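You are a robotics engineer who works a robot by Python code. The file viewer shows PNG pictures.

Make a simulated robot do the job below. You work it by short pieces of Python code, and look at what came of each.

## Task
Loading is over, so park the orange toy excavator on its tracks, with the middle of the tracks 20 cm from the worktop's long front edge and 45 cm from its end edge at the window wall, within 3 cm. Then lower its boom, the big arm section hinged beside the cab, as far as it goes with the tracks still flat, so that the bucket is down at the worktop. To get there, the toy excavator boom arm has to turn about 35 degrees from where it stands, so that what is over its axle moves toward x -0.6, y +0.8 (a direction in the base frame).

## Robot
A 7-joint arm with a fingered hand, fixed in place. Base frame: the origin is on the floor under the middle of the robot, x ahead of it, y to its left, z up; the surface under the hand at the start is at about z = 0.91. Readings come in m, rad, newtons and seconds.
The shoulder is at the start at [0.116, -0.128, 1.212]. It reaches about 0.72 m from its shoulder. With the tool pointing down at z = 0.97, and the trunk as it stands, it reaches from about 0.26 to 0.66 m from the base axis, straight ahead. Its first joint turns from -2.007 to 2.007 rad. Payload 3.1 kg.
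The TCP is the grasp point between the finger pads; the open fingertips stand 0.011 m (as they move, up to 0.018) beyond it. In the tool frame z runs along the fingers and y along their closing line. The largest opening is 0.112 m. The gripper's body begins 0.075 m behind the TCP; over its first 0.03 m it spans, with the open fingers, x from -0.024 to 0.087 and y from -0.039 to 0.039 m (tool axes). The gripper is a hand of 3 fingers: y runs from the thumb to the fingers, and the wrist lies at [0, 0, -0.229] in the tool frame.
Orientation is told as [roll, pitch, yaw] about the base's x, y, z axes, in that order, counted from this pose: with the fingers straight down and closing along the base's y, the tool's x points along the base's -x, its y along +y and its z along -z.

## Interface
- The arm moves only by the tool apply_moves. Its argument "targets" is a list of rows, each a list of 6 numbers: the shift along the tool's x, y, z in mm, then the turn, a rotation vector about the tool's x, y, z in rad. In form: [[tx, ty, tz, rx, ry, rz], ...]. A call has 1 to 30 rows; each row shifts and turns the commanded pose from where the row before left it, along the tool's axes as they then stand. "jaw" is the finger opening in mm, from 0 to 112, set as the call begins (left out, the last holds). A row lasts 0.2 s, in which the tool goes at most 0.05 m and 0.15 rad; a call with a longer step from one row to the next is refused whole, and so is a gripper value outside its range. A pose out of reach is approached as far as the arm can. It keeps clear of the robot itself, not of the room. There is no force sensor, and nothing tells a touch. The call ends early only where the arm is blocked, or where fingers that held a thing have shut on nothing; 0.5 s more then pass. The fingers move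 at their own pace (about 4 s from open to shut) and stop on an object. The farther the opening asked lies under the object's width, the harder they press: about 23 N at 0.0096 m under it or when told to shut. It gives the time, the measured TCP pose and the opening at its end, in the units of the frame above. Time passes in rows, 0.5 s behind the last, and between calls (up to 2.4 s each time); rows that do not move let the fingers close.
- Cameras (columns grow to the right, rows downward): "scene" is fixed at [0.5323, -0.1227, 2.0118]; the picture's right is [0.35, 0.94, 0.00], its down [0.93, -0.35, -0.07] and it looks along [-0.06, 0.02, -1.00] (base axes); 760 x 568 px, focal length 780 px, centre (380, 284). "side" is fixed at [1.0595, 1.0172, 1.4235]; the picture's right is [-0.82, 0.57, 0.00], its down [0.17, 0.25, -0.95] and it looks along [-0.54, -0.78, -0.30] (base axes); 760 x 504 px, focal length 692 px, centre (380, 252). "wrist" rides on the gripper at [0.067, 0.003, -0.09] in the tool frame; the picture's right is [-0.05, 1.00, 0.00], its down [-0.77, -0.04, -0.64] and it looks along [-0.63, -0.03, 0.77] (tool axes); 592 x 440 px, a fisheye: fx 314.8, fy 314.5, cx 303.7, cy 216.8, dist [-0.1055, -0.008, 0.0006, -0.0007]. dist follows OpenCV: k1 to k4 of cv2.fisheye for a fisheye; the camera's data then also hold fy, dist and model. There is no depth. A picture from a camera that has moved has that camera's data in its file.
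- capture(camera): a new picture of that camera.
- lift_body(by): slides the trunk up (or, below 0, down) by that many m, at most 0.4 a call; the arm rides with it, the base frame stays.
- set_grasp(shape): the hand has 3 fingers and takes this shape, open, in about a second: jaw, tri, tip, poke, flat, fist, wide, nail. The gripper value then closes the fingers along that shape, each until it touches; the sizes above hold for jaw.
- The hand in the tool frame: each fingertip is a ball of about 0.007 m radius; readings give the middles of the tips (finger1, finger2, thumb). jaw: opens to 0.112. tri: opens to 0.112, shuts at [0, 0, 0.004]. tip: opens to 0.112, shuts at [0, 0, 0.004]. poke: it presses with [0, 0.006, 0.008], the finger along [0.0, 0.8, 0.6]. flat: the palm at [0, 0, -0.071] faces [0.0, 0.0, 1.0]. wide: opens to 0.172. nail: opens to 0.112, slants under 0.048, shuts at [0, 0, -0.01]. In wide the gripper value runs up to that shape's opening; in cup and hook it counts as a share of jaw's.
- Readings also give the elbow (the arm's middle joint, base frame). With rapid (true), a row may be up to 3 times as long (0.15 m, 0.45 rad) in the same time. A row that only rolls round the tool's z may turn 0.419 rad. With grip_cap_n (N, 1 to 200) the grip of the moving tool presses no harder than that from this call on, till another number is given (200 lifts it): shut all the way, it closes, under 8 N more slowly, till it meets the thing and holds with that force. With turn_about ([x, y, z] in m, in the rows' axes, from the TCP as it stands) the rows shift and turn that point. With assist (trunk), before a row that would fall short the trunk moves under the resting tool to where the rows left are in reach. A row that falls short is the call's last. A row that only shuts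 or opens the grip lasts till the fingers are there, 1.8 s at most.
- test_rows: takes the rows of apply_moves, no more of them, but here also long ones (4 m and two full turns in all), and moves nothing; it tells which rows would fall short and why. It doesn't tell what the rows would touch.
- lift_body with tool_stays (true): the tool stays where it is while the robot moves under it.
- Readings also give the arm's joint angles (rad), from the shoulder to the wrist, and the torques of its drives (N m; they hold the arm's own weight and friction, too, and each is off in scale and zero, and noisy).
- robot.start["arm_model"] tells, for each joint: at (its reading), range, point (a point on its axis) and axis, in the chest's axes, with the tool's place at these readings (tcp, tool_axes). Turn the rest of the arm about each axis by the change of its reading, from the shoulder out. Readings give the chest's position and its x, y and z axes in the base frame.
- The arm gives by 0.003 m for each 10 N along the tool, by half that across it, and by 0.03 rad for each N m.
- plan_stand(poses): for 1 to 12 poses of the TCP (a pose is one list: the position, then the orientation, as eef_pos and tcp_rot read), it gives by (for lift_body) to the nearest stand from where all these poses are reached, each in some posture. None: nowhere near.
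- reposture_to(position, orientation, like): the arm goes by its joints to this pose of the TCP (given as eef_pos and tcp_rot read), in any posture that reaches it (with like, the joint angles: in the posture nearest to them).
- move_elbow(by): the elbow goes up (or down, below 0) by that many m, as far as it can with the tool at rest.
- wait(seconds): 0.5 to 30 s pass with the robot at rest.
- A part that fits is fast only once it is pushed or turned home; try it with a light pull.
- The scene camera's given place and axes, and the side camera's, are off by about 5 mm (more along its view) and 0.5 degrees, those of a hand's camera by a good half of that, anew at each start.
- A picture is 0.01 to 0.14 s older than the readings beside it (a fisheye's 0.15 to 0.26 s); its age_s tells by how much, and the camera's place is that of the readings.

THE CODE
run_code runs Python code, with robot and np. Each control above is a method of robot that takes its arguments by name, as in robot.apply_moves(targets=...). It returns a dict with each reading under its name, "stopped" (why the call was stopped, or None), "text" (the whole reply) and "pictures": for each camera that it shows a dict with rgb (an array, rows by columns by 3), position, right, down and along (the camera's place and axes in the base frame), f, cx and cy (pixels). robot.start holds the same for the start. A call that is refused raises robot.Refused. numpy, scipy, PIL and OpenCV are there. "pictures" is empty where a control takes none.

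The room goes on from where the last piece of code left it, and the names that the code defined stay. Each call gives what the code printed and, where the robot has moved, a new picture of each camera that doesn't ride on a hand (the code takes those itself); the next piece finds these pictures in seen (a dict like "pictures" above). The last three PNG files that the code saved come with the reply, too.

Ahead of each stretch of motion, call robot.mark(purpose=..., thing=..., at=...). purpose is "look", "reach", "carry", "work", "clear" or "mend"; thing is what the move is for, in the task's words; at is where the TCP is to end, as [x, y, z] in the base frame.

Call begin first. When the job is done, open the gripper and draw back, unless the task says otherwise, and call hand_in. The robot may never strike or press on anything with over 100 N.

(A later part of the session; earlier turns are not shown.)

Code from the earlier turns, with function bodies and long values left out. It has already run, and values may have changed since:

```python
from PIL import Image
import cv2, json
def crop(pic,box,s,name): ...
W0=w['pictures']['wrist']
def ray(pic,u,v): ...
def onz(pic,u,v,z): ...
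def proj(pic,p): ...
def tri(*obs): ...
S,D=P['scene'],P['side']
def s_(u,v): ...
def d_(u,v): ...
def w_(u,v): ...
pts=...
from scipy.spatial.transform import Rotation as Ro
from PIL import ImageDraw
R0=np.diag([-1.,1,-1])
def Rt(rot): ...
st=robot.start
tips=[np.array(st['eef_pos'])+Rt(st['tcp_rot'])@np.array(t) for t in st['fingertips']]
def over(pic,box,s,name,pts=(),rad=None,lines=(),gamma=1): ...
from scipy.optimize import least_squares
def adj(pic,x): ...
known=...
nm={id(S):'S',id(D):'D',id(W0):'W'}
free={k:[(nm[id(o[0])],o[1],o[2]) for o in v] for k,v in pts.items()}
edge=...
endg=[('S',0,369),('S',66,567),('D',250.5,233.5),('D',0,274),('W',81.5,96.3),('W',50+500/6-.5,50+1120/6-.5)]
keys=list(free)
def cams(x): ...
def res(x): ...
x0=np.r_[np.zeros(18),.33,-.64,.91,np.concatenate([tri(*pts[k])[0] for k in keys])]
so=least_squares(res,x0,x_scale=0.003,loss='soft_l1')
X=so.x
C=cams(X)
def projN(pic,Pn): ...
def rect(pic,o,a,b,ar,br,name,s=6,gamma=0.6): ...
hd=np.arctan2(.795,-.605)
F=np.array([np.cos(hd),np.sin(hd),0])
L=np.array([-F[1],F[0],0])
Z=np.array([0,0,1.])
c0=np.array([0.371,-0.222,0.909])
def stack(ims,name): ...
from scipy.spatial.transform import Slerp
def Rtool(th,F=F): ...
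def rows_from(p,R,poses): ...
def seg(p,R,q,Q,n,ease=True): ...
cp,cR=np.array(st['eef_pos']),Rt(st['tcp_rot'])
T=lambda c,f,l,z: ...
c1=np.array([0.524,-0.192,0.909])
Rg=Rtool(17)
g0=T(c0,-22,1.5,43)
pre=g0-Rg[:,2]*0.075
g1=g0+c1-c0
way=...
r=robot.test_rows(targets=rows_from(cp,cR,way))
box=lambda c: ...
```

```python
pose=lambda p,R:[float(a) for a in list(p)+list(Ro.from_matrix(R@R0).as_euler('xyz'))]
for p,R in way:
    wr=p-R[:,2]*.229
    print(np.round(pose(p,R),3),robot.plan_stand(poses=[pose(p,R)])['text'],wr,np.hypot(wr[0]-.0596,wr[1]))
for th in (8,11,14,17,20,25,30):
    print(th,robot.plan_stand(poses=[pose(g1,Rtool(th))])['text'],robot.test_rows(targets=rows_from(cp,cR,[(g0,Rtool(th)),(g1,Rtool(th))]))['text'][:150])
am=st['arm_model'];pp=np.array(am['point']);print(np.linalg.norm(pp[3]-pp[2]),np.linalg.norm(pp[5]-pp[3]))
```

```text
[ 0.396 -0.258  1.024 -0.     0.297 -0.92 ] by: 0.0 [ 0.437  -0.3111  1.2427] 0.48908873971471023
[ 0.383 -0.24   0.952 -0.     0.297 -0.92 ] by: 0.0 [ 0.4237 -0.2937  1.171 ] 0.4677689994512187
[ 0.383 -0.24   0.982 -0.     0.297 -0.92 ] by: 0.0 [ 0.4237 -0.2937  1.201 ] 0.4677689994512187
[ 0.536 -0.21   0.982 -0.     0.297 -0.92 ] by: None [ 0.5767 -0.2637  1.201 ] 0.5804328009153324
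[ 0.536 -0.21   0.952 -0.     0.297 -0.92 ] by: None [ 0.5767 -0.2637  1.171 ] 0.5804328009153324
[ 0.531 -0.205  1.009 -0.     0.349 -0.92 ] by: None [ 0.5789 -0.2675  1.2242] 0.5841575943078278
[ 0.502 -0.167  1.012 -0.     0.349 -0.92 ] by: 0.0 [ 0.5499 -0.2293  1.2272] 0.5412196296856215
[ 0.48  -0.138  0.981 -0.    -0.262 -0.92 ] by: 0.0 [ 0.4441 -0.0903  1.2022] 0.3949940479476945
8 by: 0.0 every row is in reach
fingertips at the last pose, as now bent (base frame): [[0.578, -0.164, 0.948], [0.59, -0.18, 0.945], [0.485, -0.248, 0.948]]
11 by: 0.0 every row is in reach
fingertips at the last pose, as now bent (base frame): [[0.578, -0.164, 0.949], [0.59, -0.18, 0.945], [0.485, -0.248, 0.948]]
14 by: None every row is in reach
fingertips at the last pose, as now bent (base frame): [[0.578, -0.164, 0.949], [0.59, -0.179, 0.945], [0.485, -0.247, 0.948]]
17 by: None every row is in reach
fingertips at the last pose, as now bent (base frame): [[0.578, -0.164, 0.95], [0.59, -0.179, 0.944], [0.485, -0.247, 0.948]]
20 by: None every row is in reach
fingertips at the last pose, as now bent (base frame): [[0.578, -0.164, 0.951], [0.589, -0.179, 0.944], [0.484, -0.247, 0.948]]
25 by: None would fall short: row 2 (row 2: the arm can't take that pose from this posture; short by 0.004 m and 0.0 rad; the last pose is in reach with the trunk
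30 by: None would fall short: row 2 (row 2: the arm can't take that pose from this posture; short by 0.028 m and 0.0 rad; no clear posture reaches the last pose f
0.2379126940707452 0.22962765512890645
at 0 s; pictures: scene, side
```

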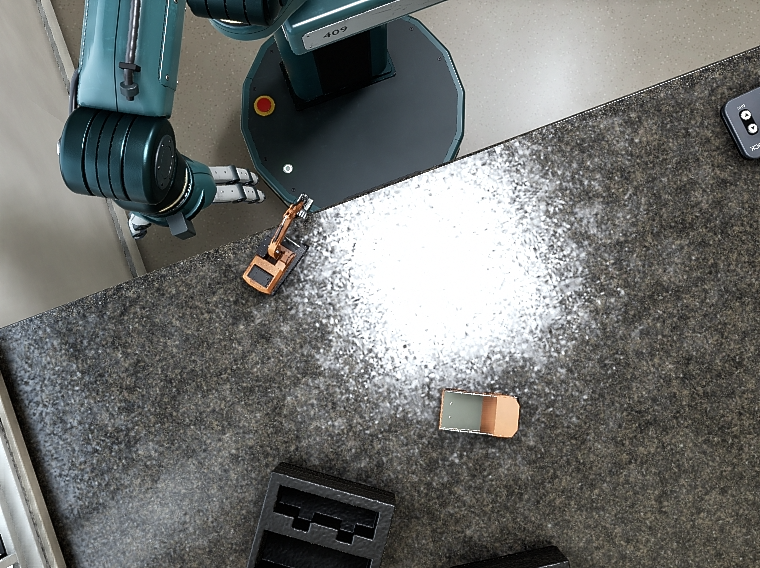

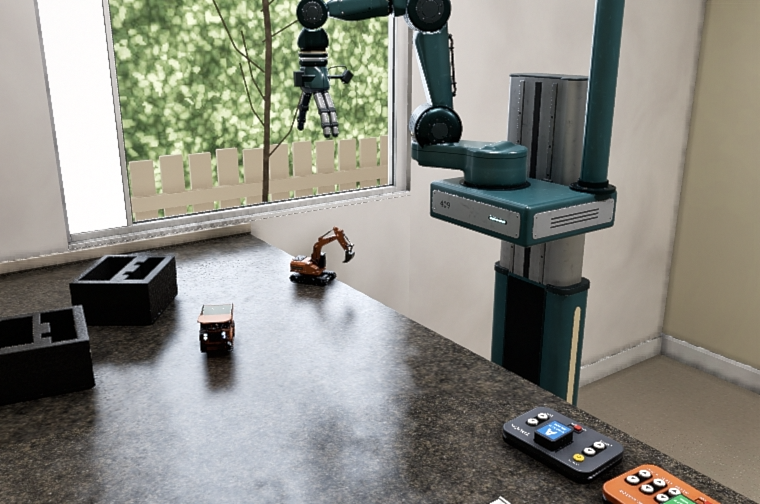

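```python
def go(poses,**kw):
    global cp,cR,last
    r=robot.apply_moves(targets=rows_from(cp,cR,poses),**kw); last=r
    cp,cR=poses[-1]
    print('stopped',r['stopped'],'t',r['t'],'pos',r['eef_pos'],'err mm',(np.array(r['eef_pos'])-cp)*1000,'rot err',Ro.from_matrix(cR.T@Rt(r['tcp_rot'])).as_rotvec(),'open',r['opening'])
    print(' tips',r['fingertips'],'q',r['joint angles'],'tau',r['joint torques'])
    return r
def wrist():
    return adj(robot.capture(camera='wrist')['pictures']['wrist'],X[12:18])
def fixed():
    return adj(robot.capture(camera='scene')['pictures']['scene'],X[:6]),adj(robot.capture(camera='side')['pictures']['side'],X[6:12])
Rg=Rtool(14); pre=g0-Rg[:,2]*0.06
robot.mark(purpose='reach',thing='orange toy excavator',at=[float(a) for a in g0])
go(seg(cp,cR,pre,Rg,10),jaw=74)
W1=wrist(); S1,D1=fixed()
hb=lambda c:[[T(c,f,l,z) for f,l in [(-44,-20),(-9,-20),(-9,23),(-44,23),(-44,-20)]] for z in (44,)]
over(W1,(0,0,592,440),2,'a.png',lines=hb(c0),pts=[g0],gamma=.8)
over(D1,(230,120,400,300),5,'b.png',lines=hb(c0),pts=[g0],gamma=.8)
```

```text
stopped None t 3.1 pos [0.3913, -0.2526, 1.0118] err mm [-0.6197 -0.6336  1.5823] rot err [-0.0012  0.0017  0.0007] open 0.073
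 tips [[0.0092, 0.043, 0.0047], [-0.0109, 0.0428, 0.0055], [-0.0006, -0.0444, 0.0038]] q [0.983, -0.422, 0.674, 1.815, 0.112, 0.885, -1.29] tau [0.1, -0.29, -8.93, -2.44, 0.03, 0.28, 0.02]
at 3 s; pictures: scene, side, a.png, b.png
```

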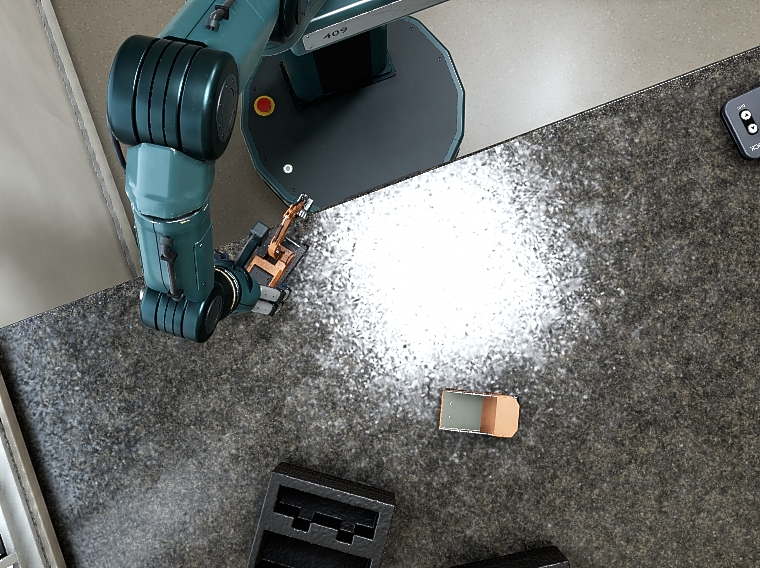

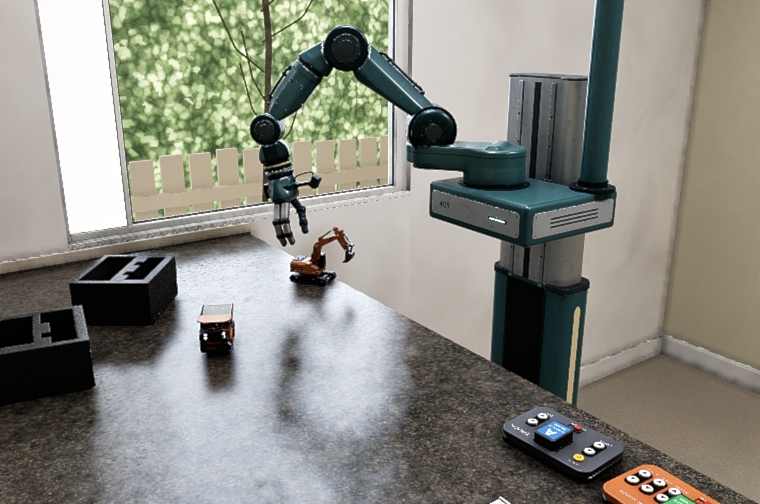

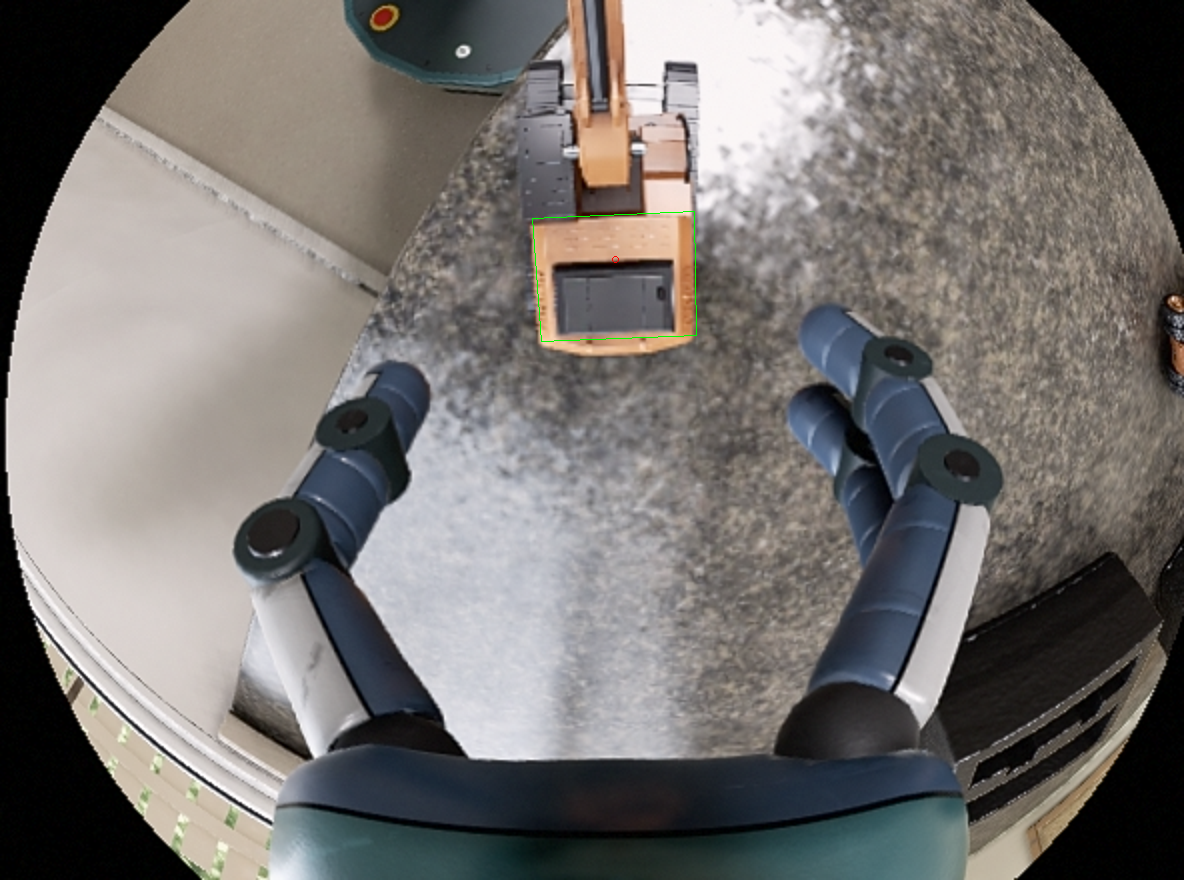

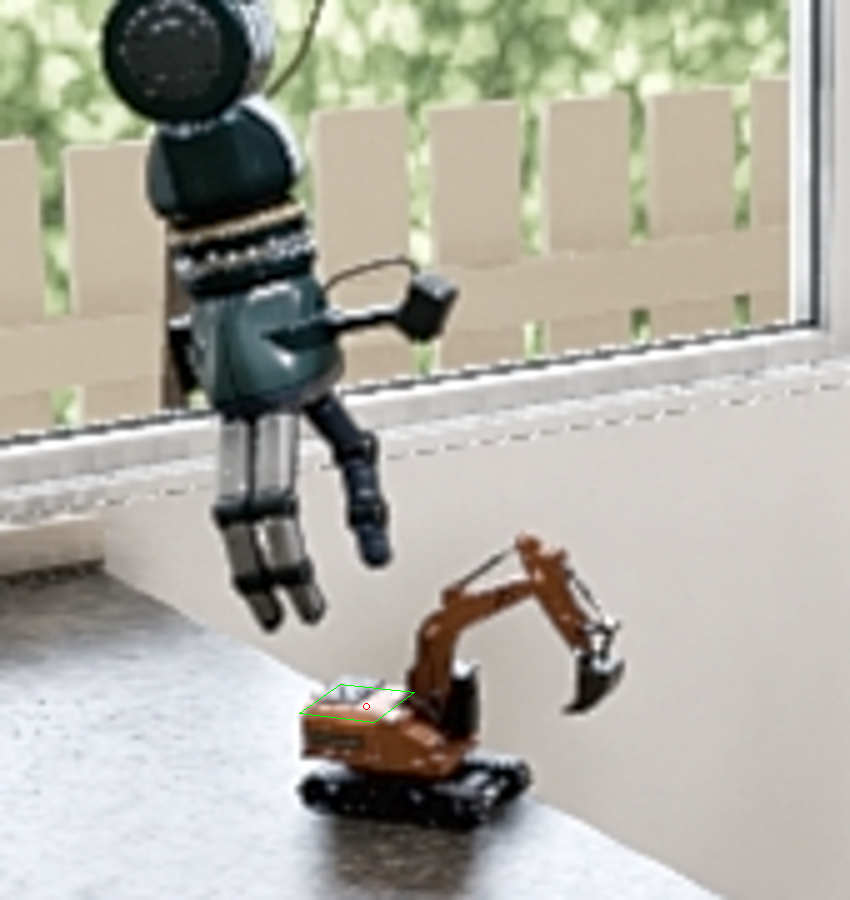

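```python
g0=T(c0,-22,1.2,38.5)
robot.mark(purpose='reach',thing='orange toy excavator',at=[float(a) for a in g0])
go(seg(cp,cR,g0,Rg,5))
go([(cp,cR)],jaw=30,grip_cap_n=14)
W2=wrist(); S2,D2=fixed()
over(W2,(0,0,592,440),2,'a.png',lines=hb(c0),pts=[g0],gamma=.8)
over(D2,(250,170,380,300),7,'b.png',gamma=.8)
```

```text
stopped None t 4.6 pos [0.3823, -0.24, 0.947] err mm [-1.0681  0.2338 -0.5   ] rot err [-0.0012  0.0017  0.0007] open 0.073
 tips [[0.0092, 0.043, 0.0047], [-0.0109, 0.0428, 0.0055], [-0.0006, -0.0444, 0.0038]] q [0.977, -0.435, 0.848, 1.866, 0.147, 0.661, -1.318] tau [0.57, -0.04, -9.37, -2.18, -0.06, 0.31, -0.02]
stopped None t 6.3 pos [0.3823, -0.2402, 0.947] err mm [-1.0681  0.0338 -0.5   ] rot err [-0.0012  0.0017  0.0007] open 0.0379
 tips [[0.01, 0.024, 0.0035], [-0.0102, 0.0229, 0.0044], [-0.0002, -0.0284, 0.0034]] q [0.979, -0.435, 0.848, 1.866, 0.147, 0.66, -1.319] tau [0.27, 0.03, -9.25, -2.14, -0.03, 0.35, -0.02]
at 6 s; pictures: scene, side, a.png, b.png
```

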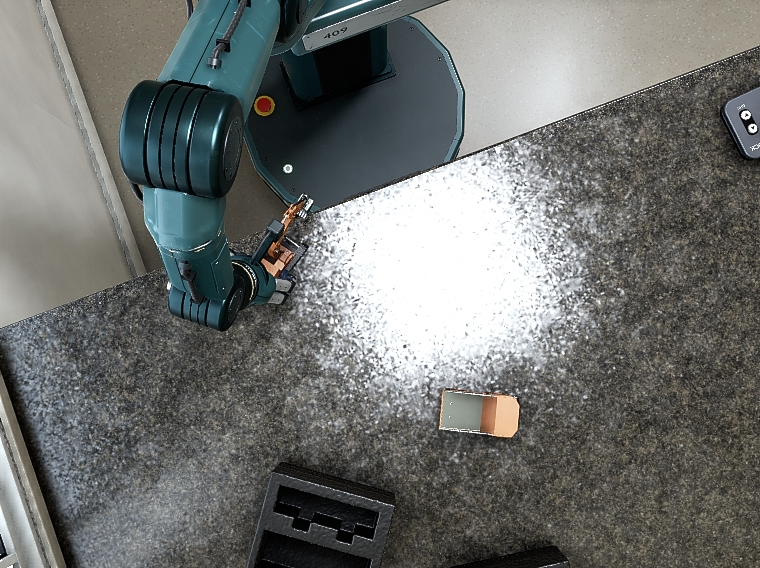

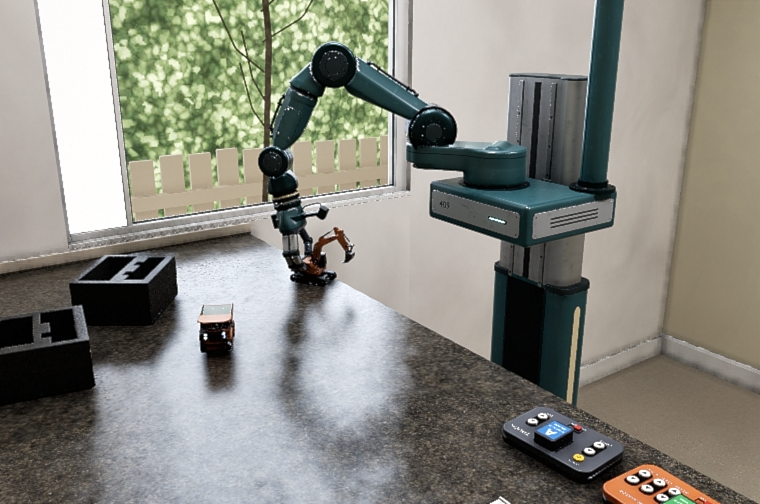

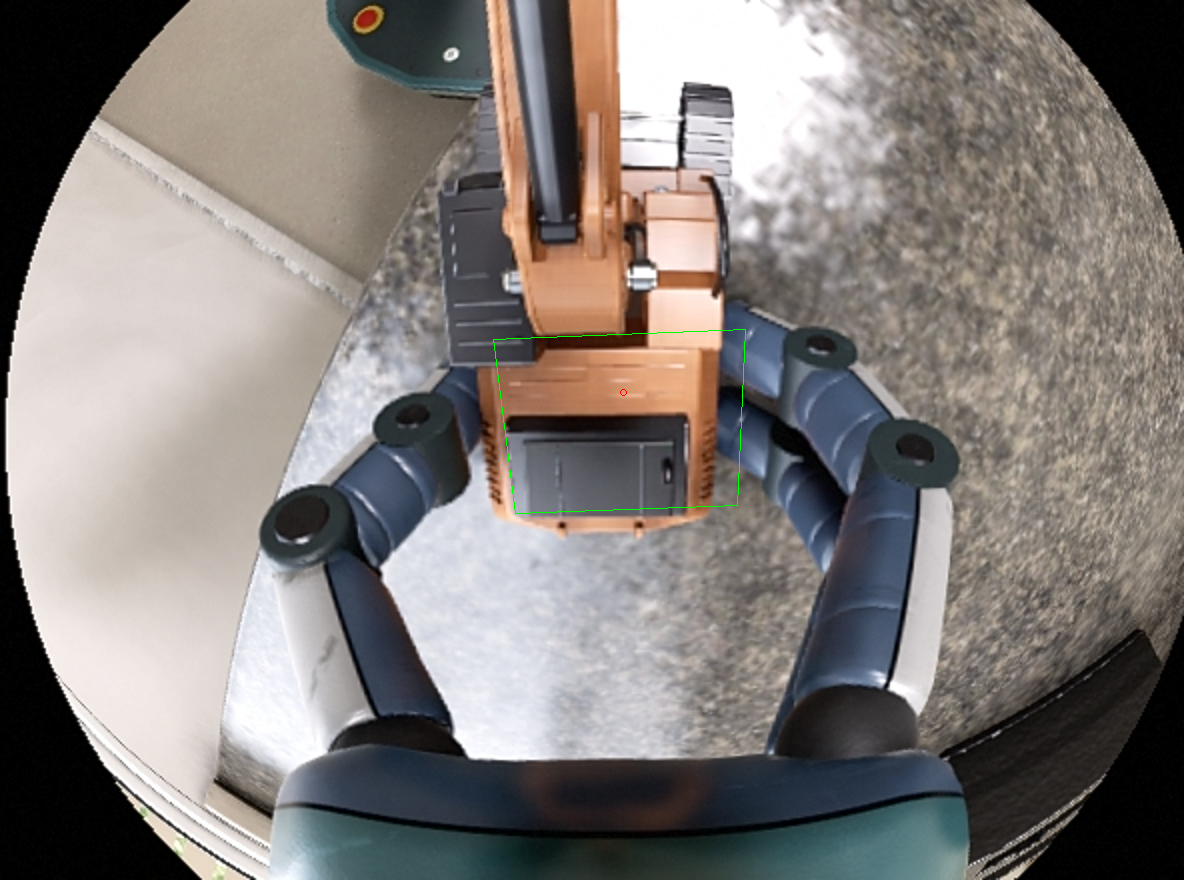

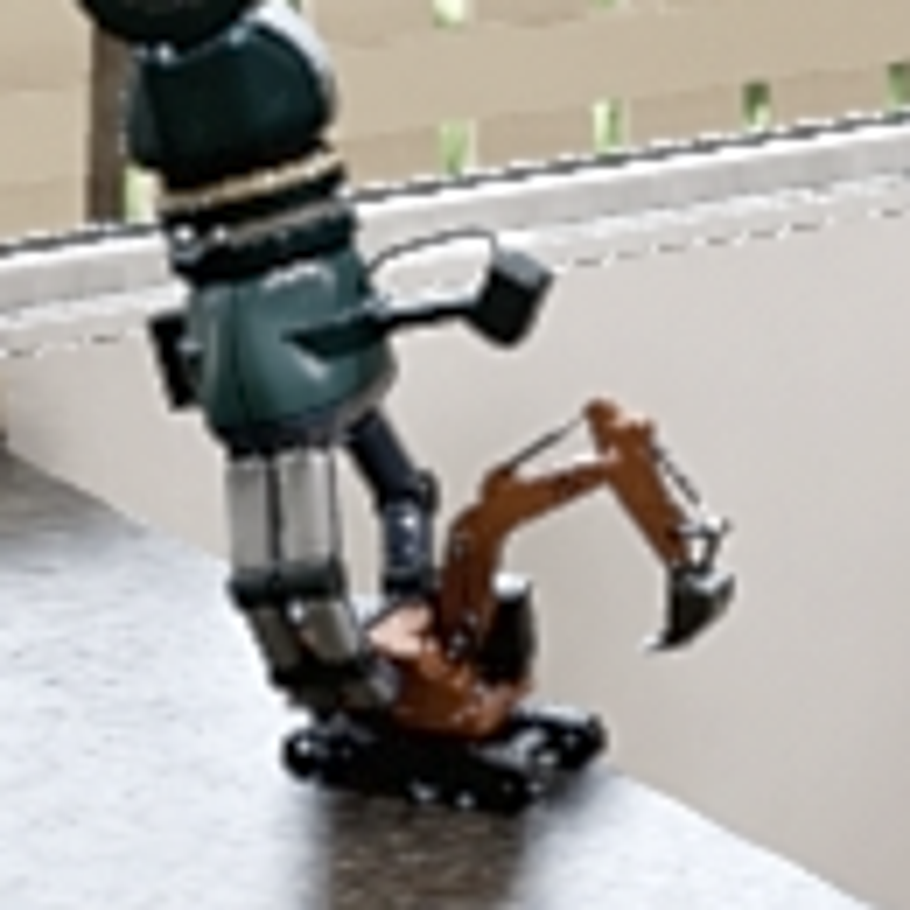

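```python
print(onz(W1,115-.25,355-.25,.909),onz(W2,108,388.3,.909),onz(C['W'],81.5,96.3,.909),tri((W1,114.8,354.8),(W2,108,388.3),(C['W'],81.5,96.3)))
print('edge',onz(W1,194,139,.909),onz(W1,160,205,.909),onz(W2,180,150,.909),onz(W2,140,245,.909))
g1=g0+np.array([0.154,0.034,0])
robot.mark(purpose='carry',thing='orange toy excavator',at=[float(a) for a in g1])
n=13; path=[]
for i in range(1,n+1):
    t=i/n; s=np.clip((t-0.08)/0.86,0,1); s=3*s*s-2*s**3
    h=0.028*np.sin(np.pi*t)**1.2+0.007*t if i<n else 0.007
    path.append((g0+(g1-g0)*s+Z*h,Rg))
print(robot.test_rows(targets=rows_from(cp,cR,path+[(g1,Rg)]))['text'][:60])
go(path)
W3=wrist(); S3,D3=fixed()
over(W3,(0,0,592,440),2,'a.png',gamma=.8)
over(D3,(180,180,320,320),7,'b.png',gamma=.8)
Image.fromarray(cv2.resize(((W2['rgb'].astype(int)+W3['rgb'])//2).astype('u1')[0:300,180:420],None,fx=3,fy=3)).save('c.png')
```

```text
[ 0.323  -0.6464  0.909 ] [ 0.3238 -0.6325  0.909 ] [ 0.3221 -0.6415  0.909 ] (array([ 0.3228, -0.6446,  0.9069]), [0.0027, 0.0019, 0.0009])
edge [ 0.3225 -0.2959  0.909 ] [ 0.3211 -0.3597  0.909 ] [ 0.3229 -0.2691  0.909 ] [ 0.3234 -0.3386  0.909 ]
every row is in reach
fingertips at the last pose, as now be
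stopped None t 9.4 pos [0.5369, -0.2048, 0.9535] err mm [-0.4681  1.4338 -1.    ] rot err [-0.0012  0.0017  0.0007] open 0.0378
 tips [[0.01, 0.024, 0.0035], [-0.0102, 0.0229, 0.0044], [0.0002, -0.0288, 0.003]] q [0.653, -0.262, 1.175, 1.063, 0.138, 1.119, -1.112] tau [-0.28, 0.05, -12.31, -3.11, 0.07, 0.3, 0.01]
at 9 s; pictures: scene, side, a.png, b.png, c.png
```

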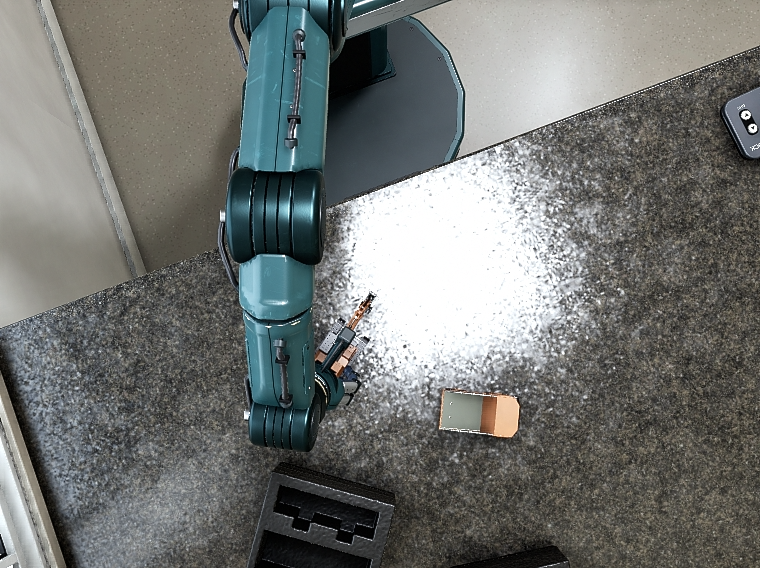

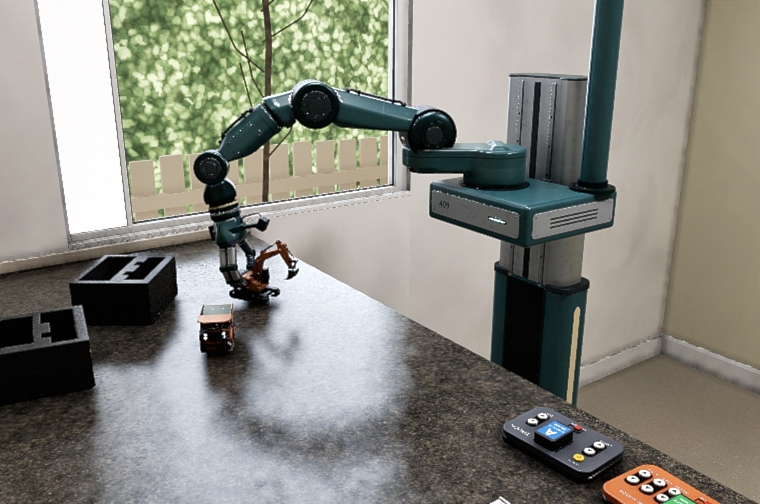

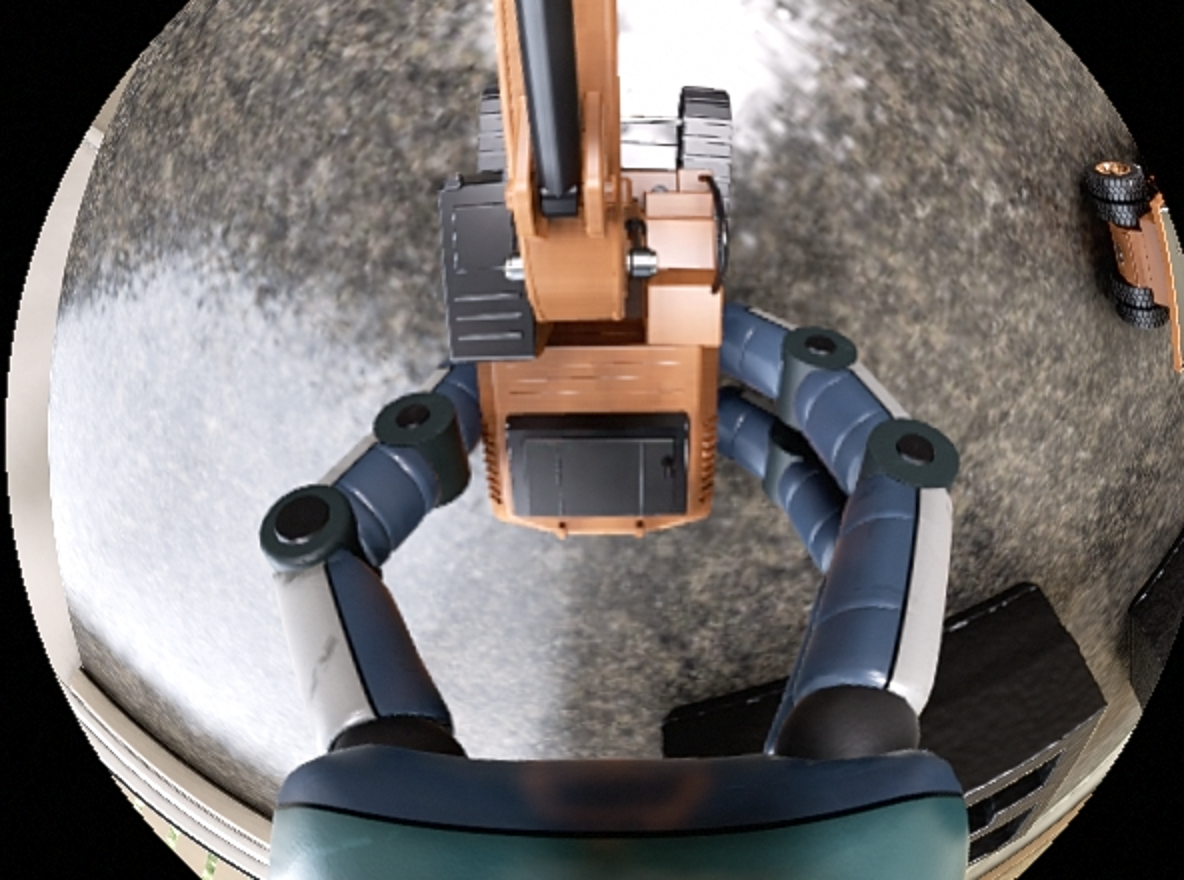

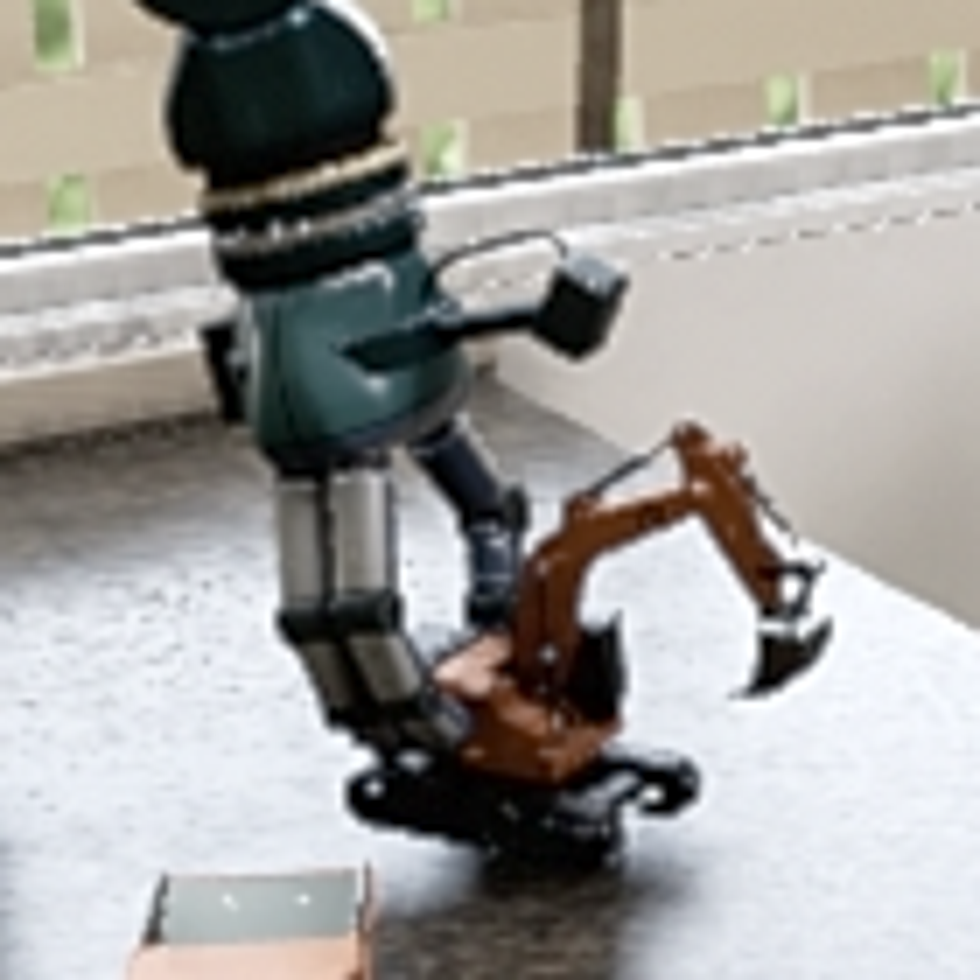

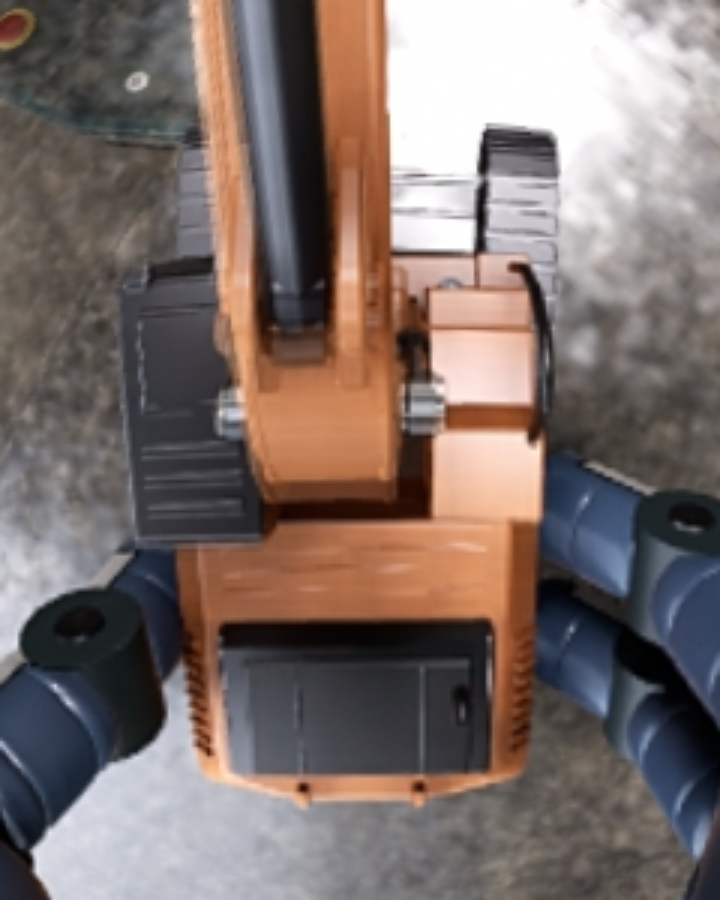

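```python
g1=g1+np.array([0.0,-0.004,0.0005])
robot.mark(purpose='carry',thing='orange toy excavator',at=[float(a) for a in g1])
go(seg(cp,cR,g1,Rtool(15),3))
W4=wrist()
robot.mark(purpose='clear',thing='orange toy excavator',at=[float(a) for a in g1])
go([(cp,cR)],jaw=62)
W5=wrist(); S5,D5=fixed()
over(W5,(0,0,592,440),2,'a.png',gamma=.8)
over(D5,(180,180,320,320),7,'b.png',gamma=.8)
c1=c0+(g1-g0)*[1,1,0]+L*.003-F*.001; print(c1)
rect(D5,c1-L*.003,F,Z,(-70,120),(-10,140),'c.png',6)
```

```text
stopped None t 10.4 pos [0.5375, -0.208, 0.9483] err mm [0.1319 2.2338 0.3   ] rot err [-0.0014 -0.0038  0.0017] open 0.0378
 tips [[0.01, 0.024, 0.0035], [-0.0102, 0.0229, 0.0044], [0.0002, -0.0288, 0.003]] q [0.648, -0.244, 1.215, 1.014, 0.141, 1.14, -1.126] tau [0.57, -0.35, -12.19, -3.12, 0.1, 0.23, -0.01]
stopped None t 11.6 pos [0.5374, -0.208, 0.9487] err mm [0.0319 2.2338 0.7   ] rot err [-0.0014 -0.0038  0.0017] open 0.0618
 tips [[0.0099, 0.0368, 0.0047], [-0.0103, 0.0368, 0.0048], [-0.0004, -0.0393, 0.0039]] q [0.648, -0.243, 1.215, 1.012, 0.141, 1.143, -1.126] tau [0.15, -0.16, -11.44, -3.19, 0.08, 0.2, 0.01]
[ 0.5232 -0.1946  0.909 ]
at 12 s; pictures: scene, side, a.png, b.png, c.png
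```

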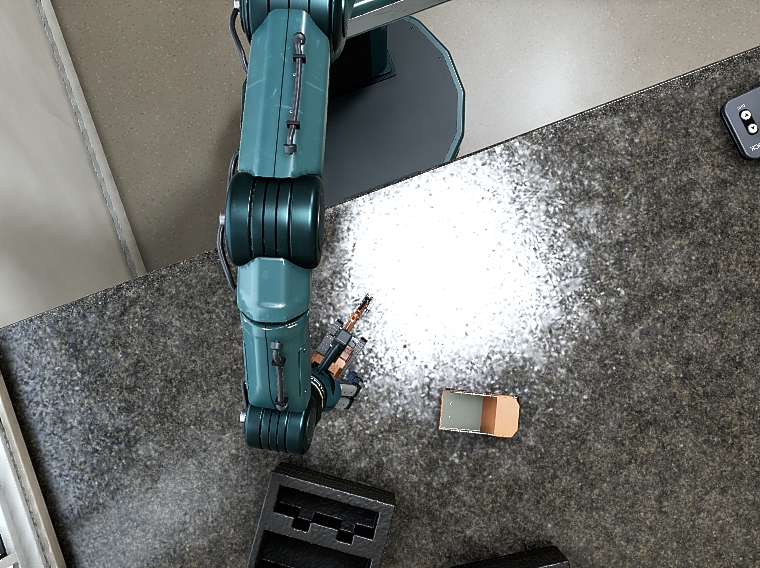

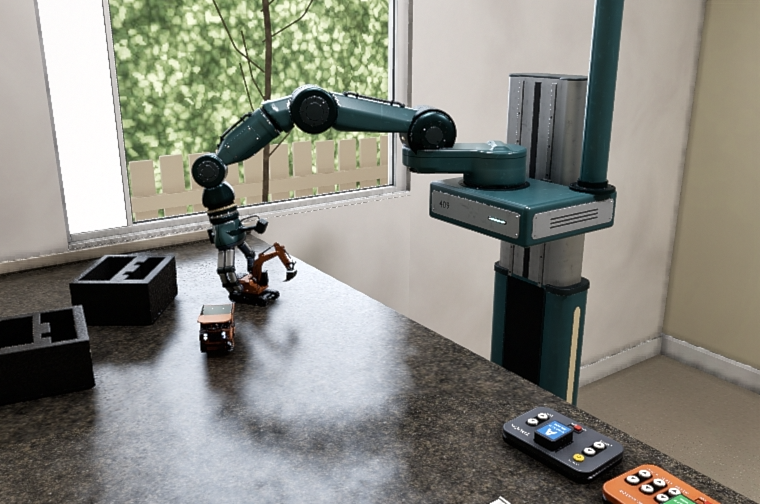

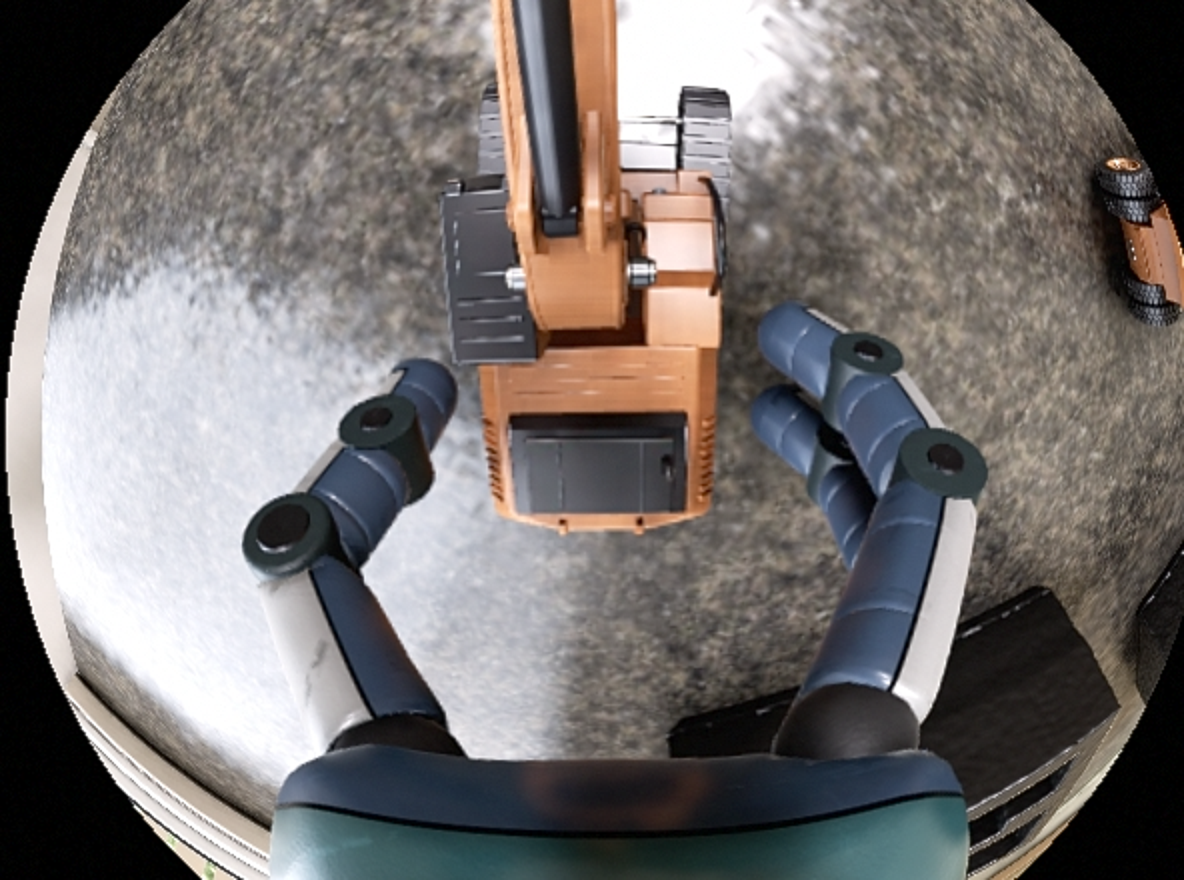

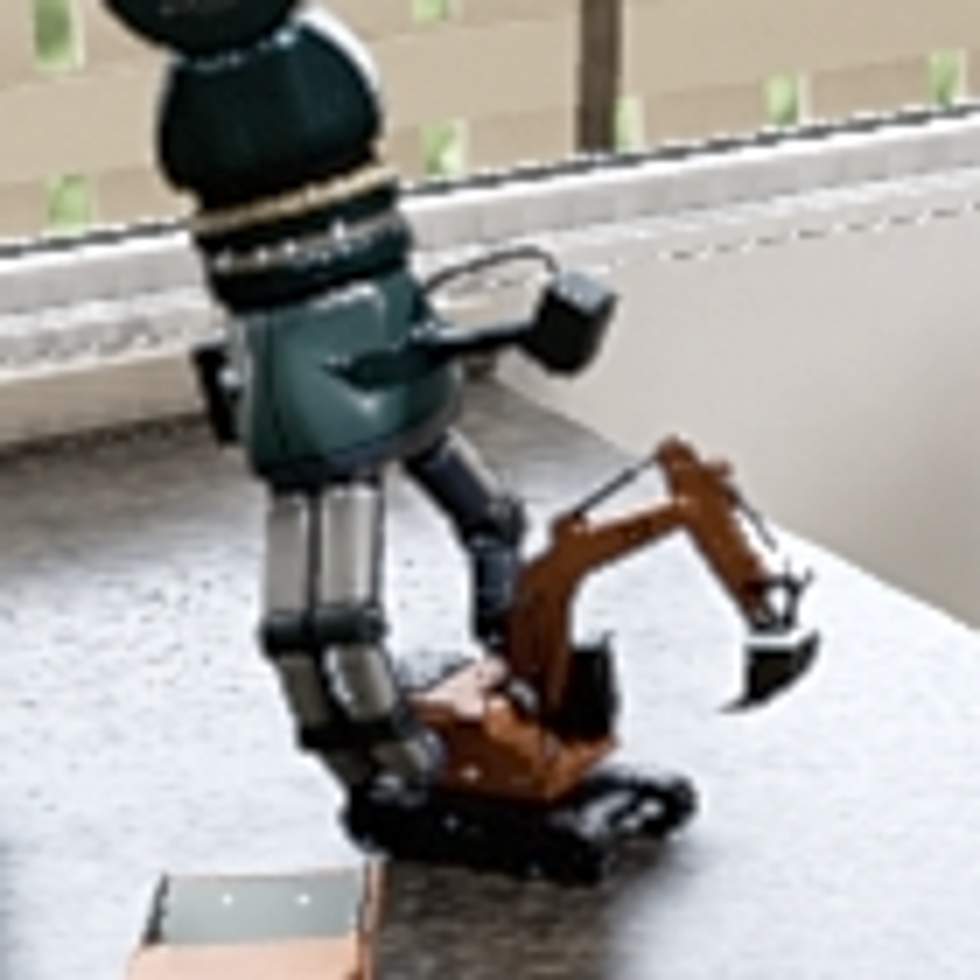

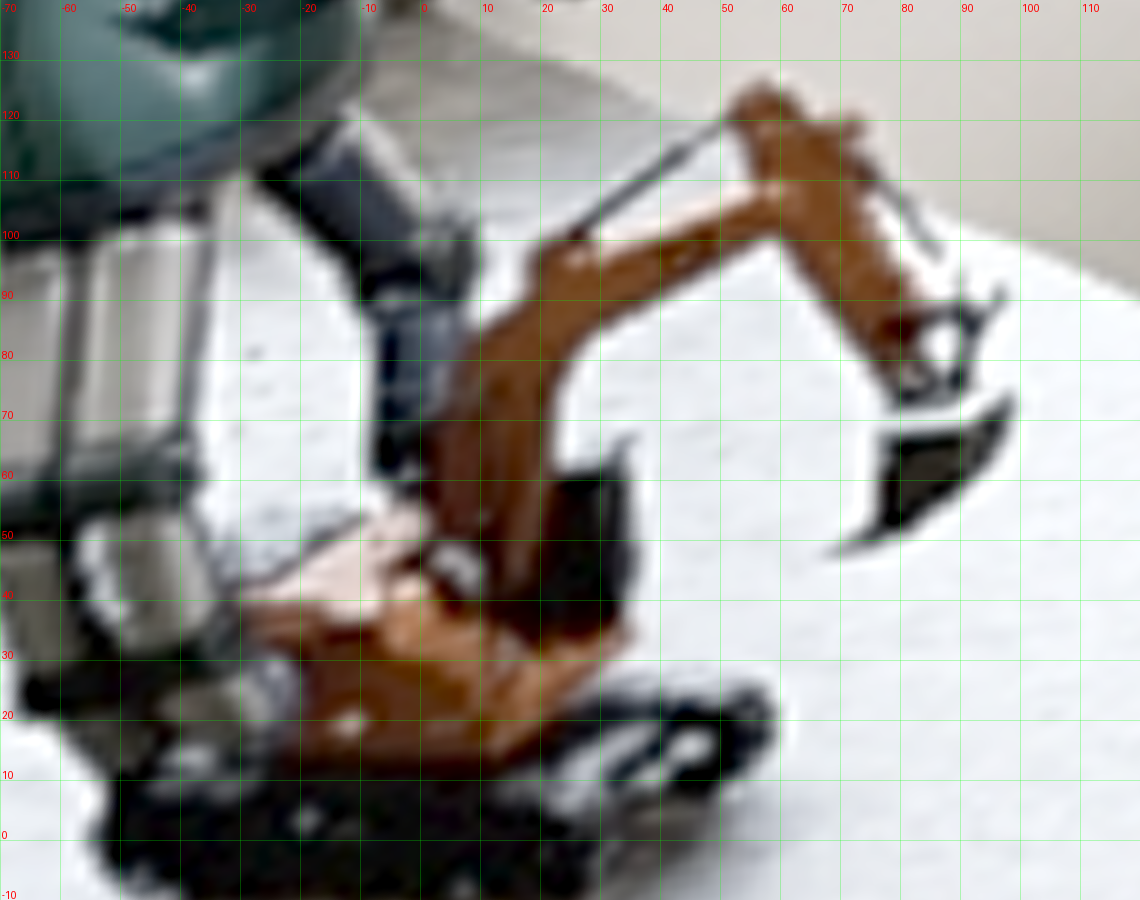

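```python
Rb=Rtool(20)
b0=T(c1,28,0.0,92.5)-Rb[:,2]*0.004
robot.mark(purpose='reach',thing='toy excavator boom',at=[float(a) for a in b0])
p0=cp.copy(); mid=(p0+b0)/2+Z*.012-F*.010
ps=seg(cp,cR,b0,Rb,6)
path=[]
for q,Q in ps:
    t=np.linalg.norm(q-p0)/np.linalg.norm(b0-p0); path.append(((1-t)**2*p0+2*t*(1-t)*mid+t*t*b0,Q))
go(path)
W6=wrist(); S6,D6=fixed()
over(W6,(0,0,592,440),2,'a.png',gamma=.8,pts=[b0])
over(D6,(200,200,320,320),8,'b.png',gamma=.7,pts=[b0])
over(W6,(230,60,380,320),5,'c.png',gamma=.6)
```

```text
stopped None t 13.2 pos [0.5072, -0.1714, 1.0072] err mm [0.1098 2.0195 1.9412] rot err [-0.0029 -0.0031  0.0025] open 0.0622
 tips [[0.0099, 0.0368, 0.0047], [-0.0099, 0.0377, 0.0047], [-0.0004, -0.0393, 0.0039]] q [0.677, -0.312, 0.956, 1.292, 0.197, 1.196, -1.115] tau [-0.54, 0.03, -10.4, -3.41, 0.1, 0.38, 0.03]
at 13 s; pictures: scene, side, a.png, b.png, c.png
```

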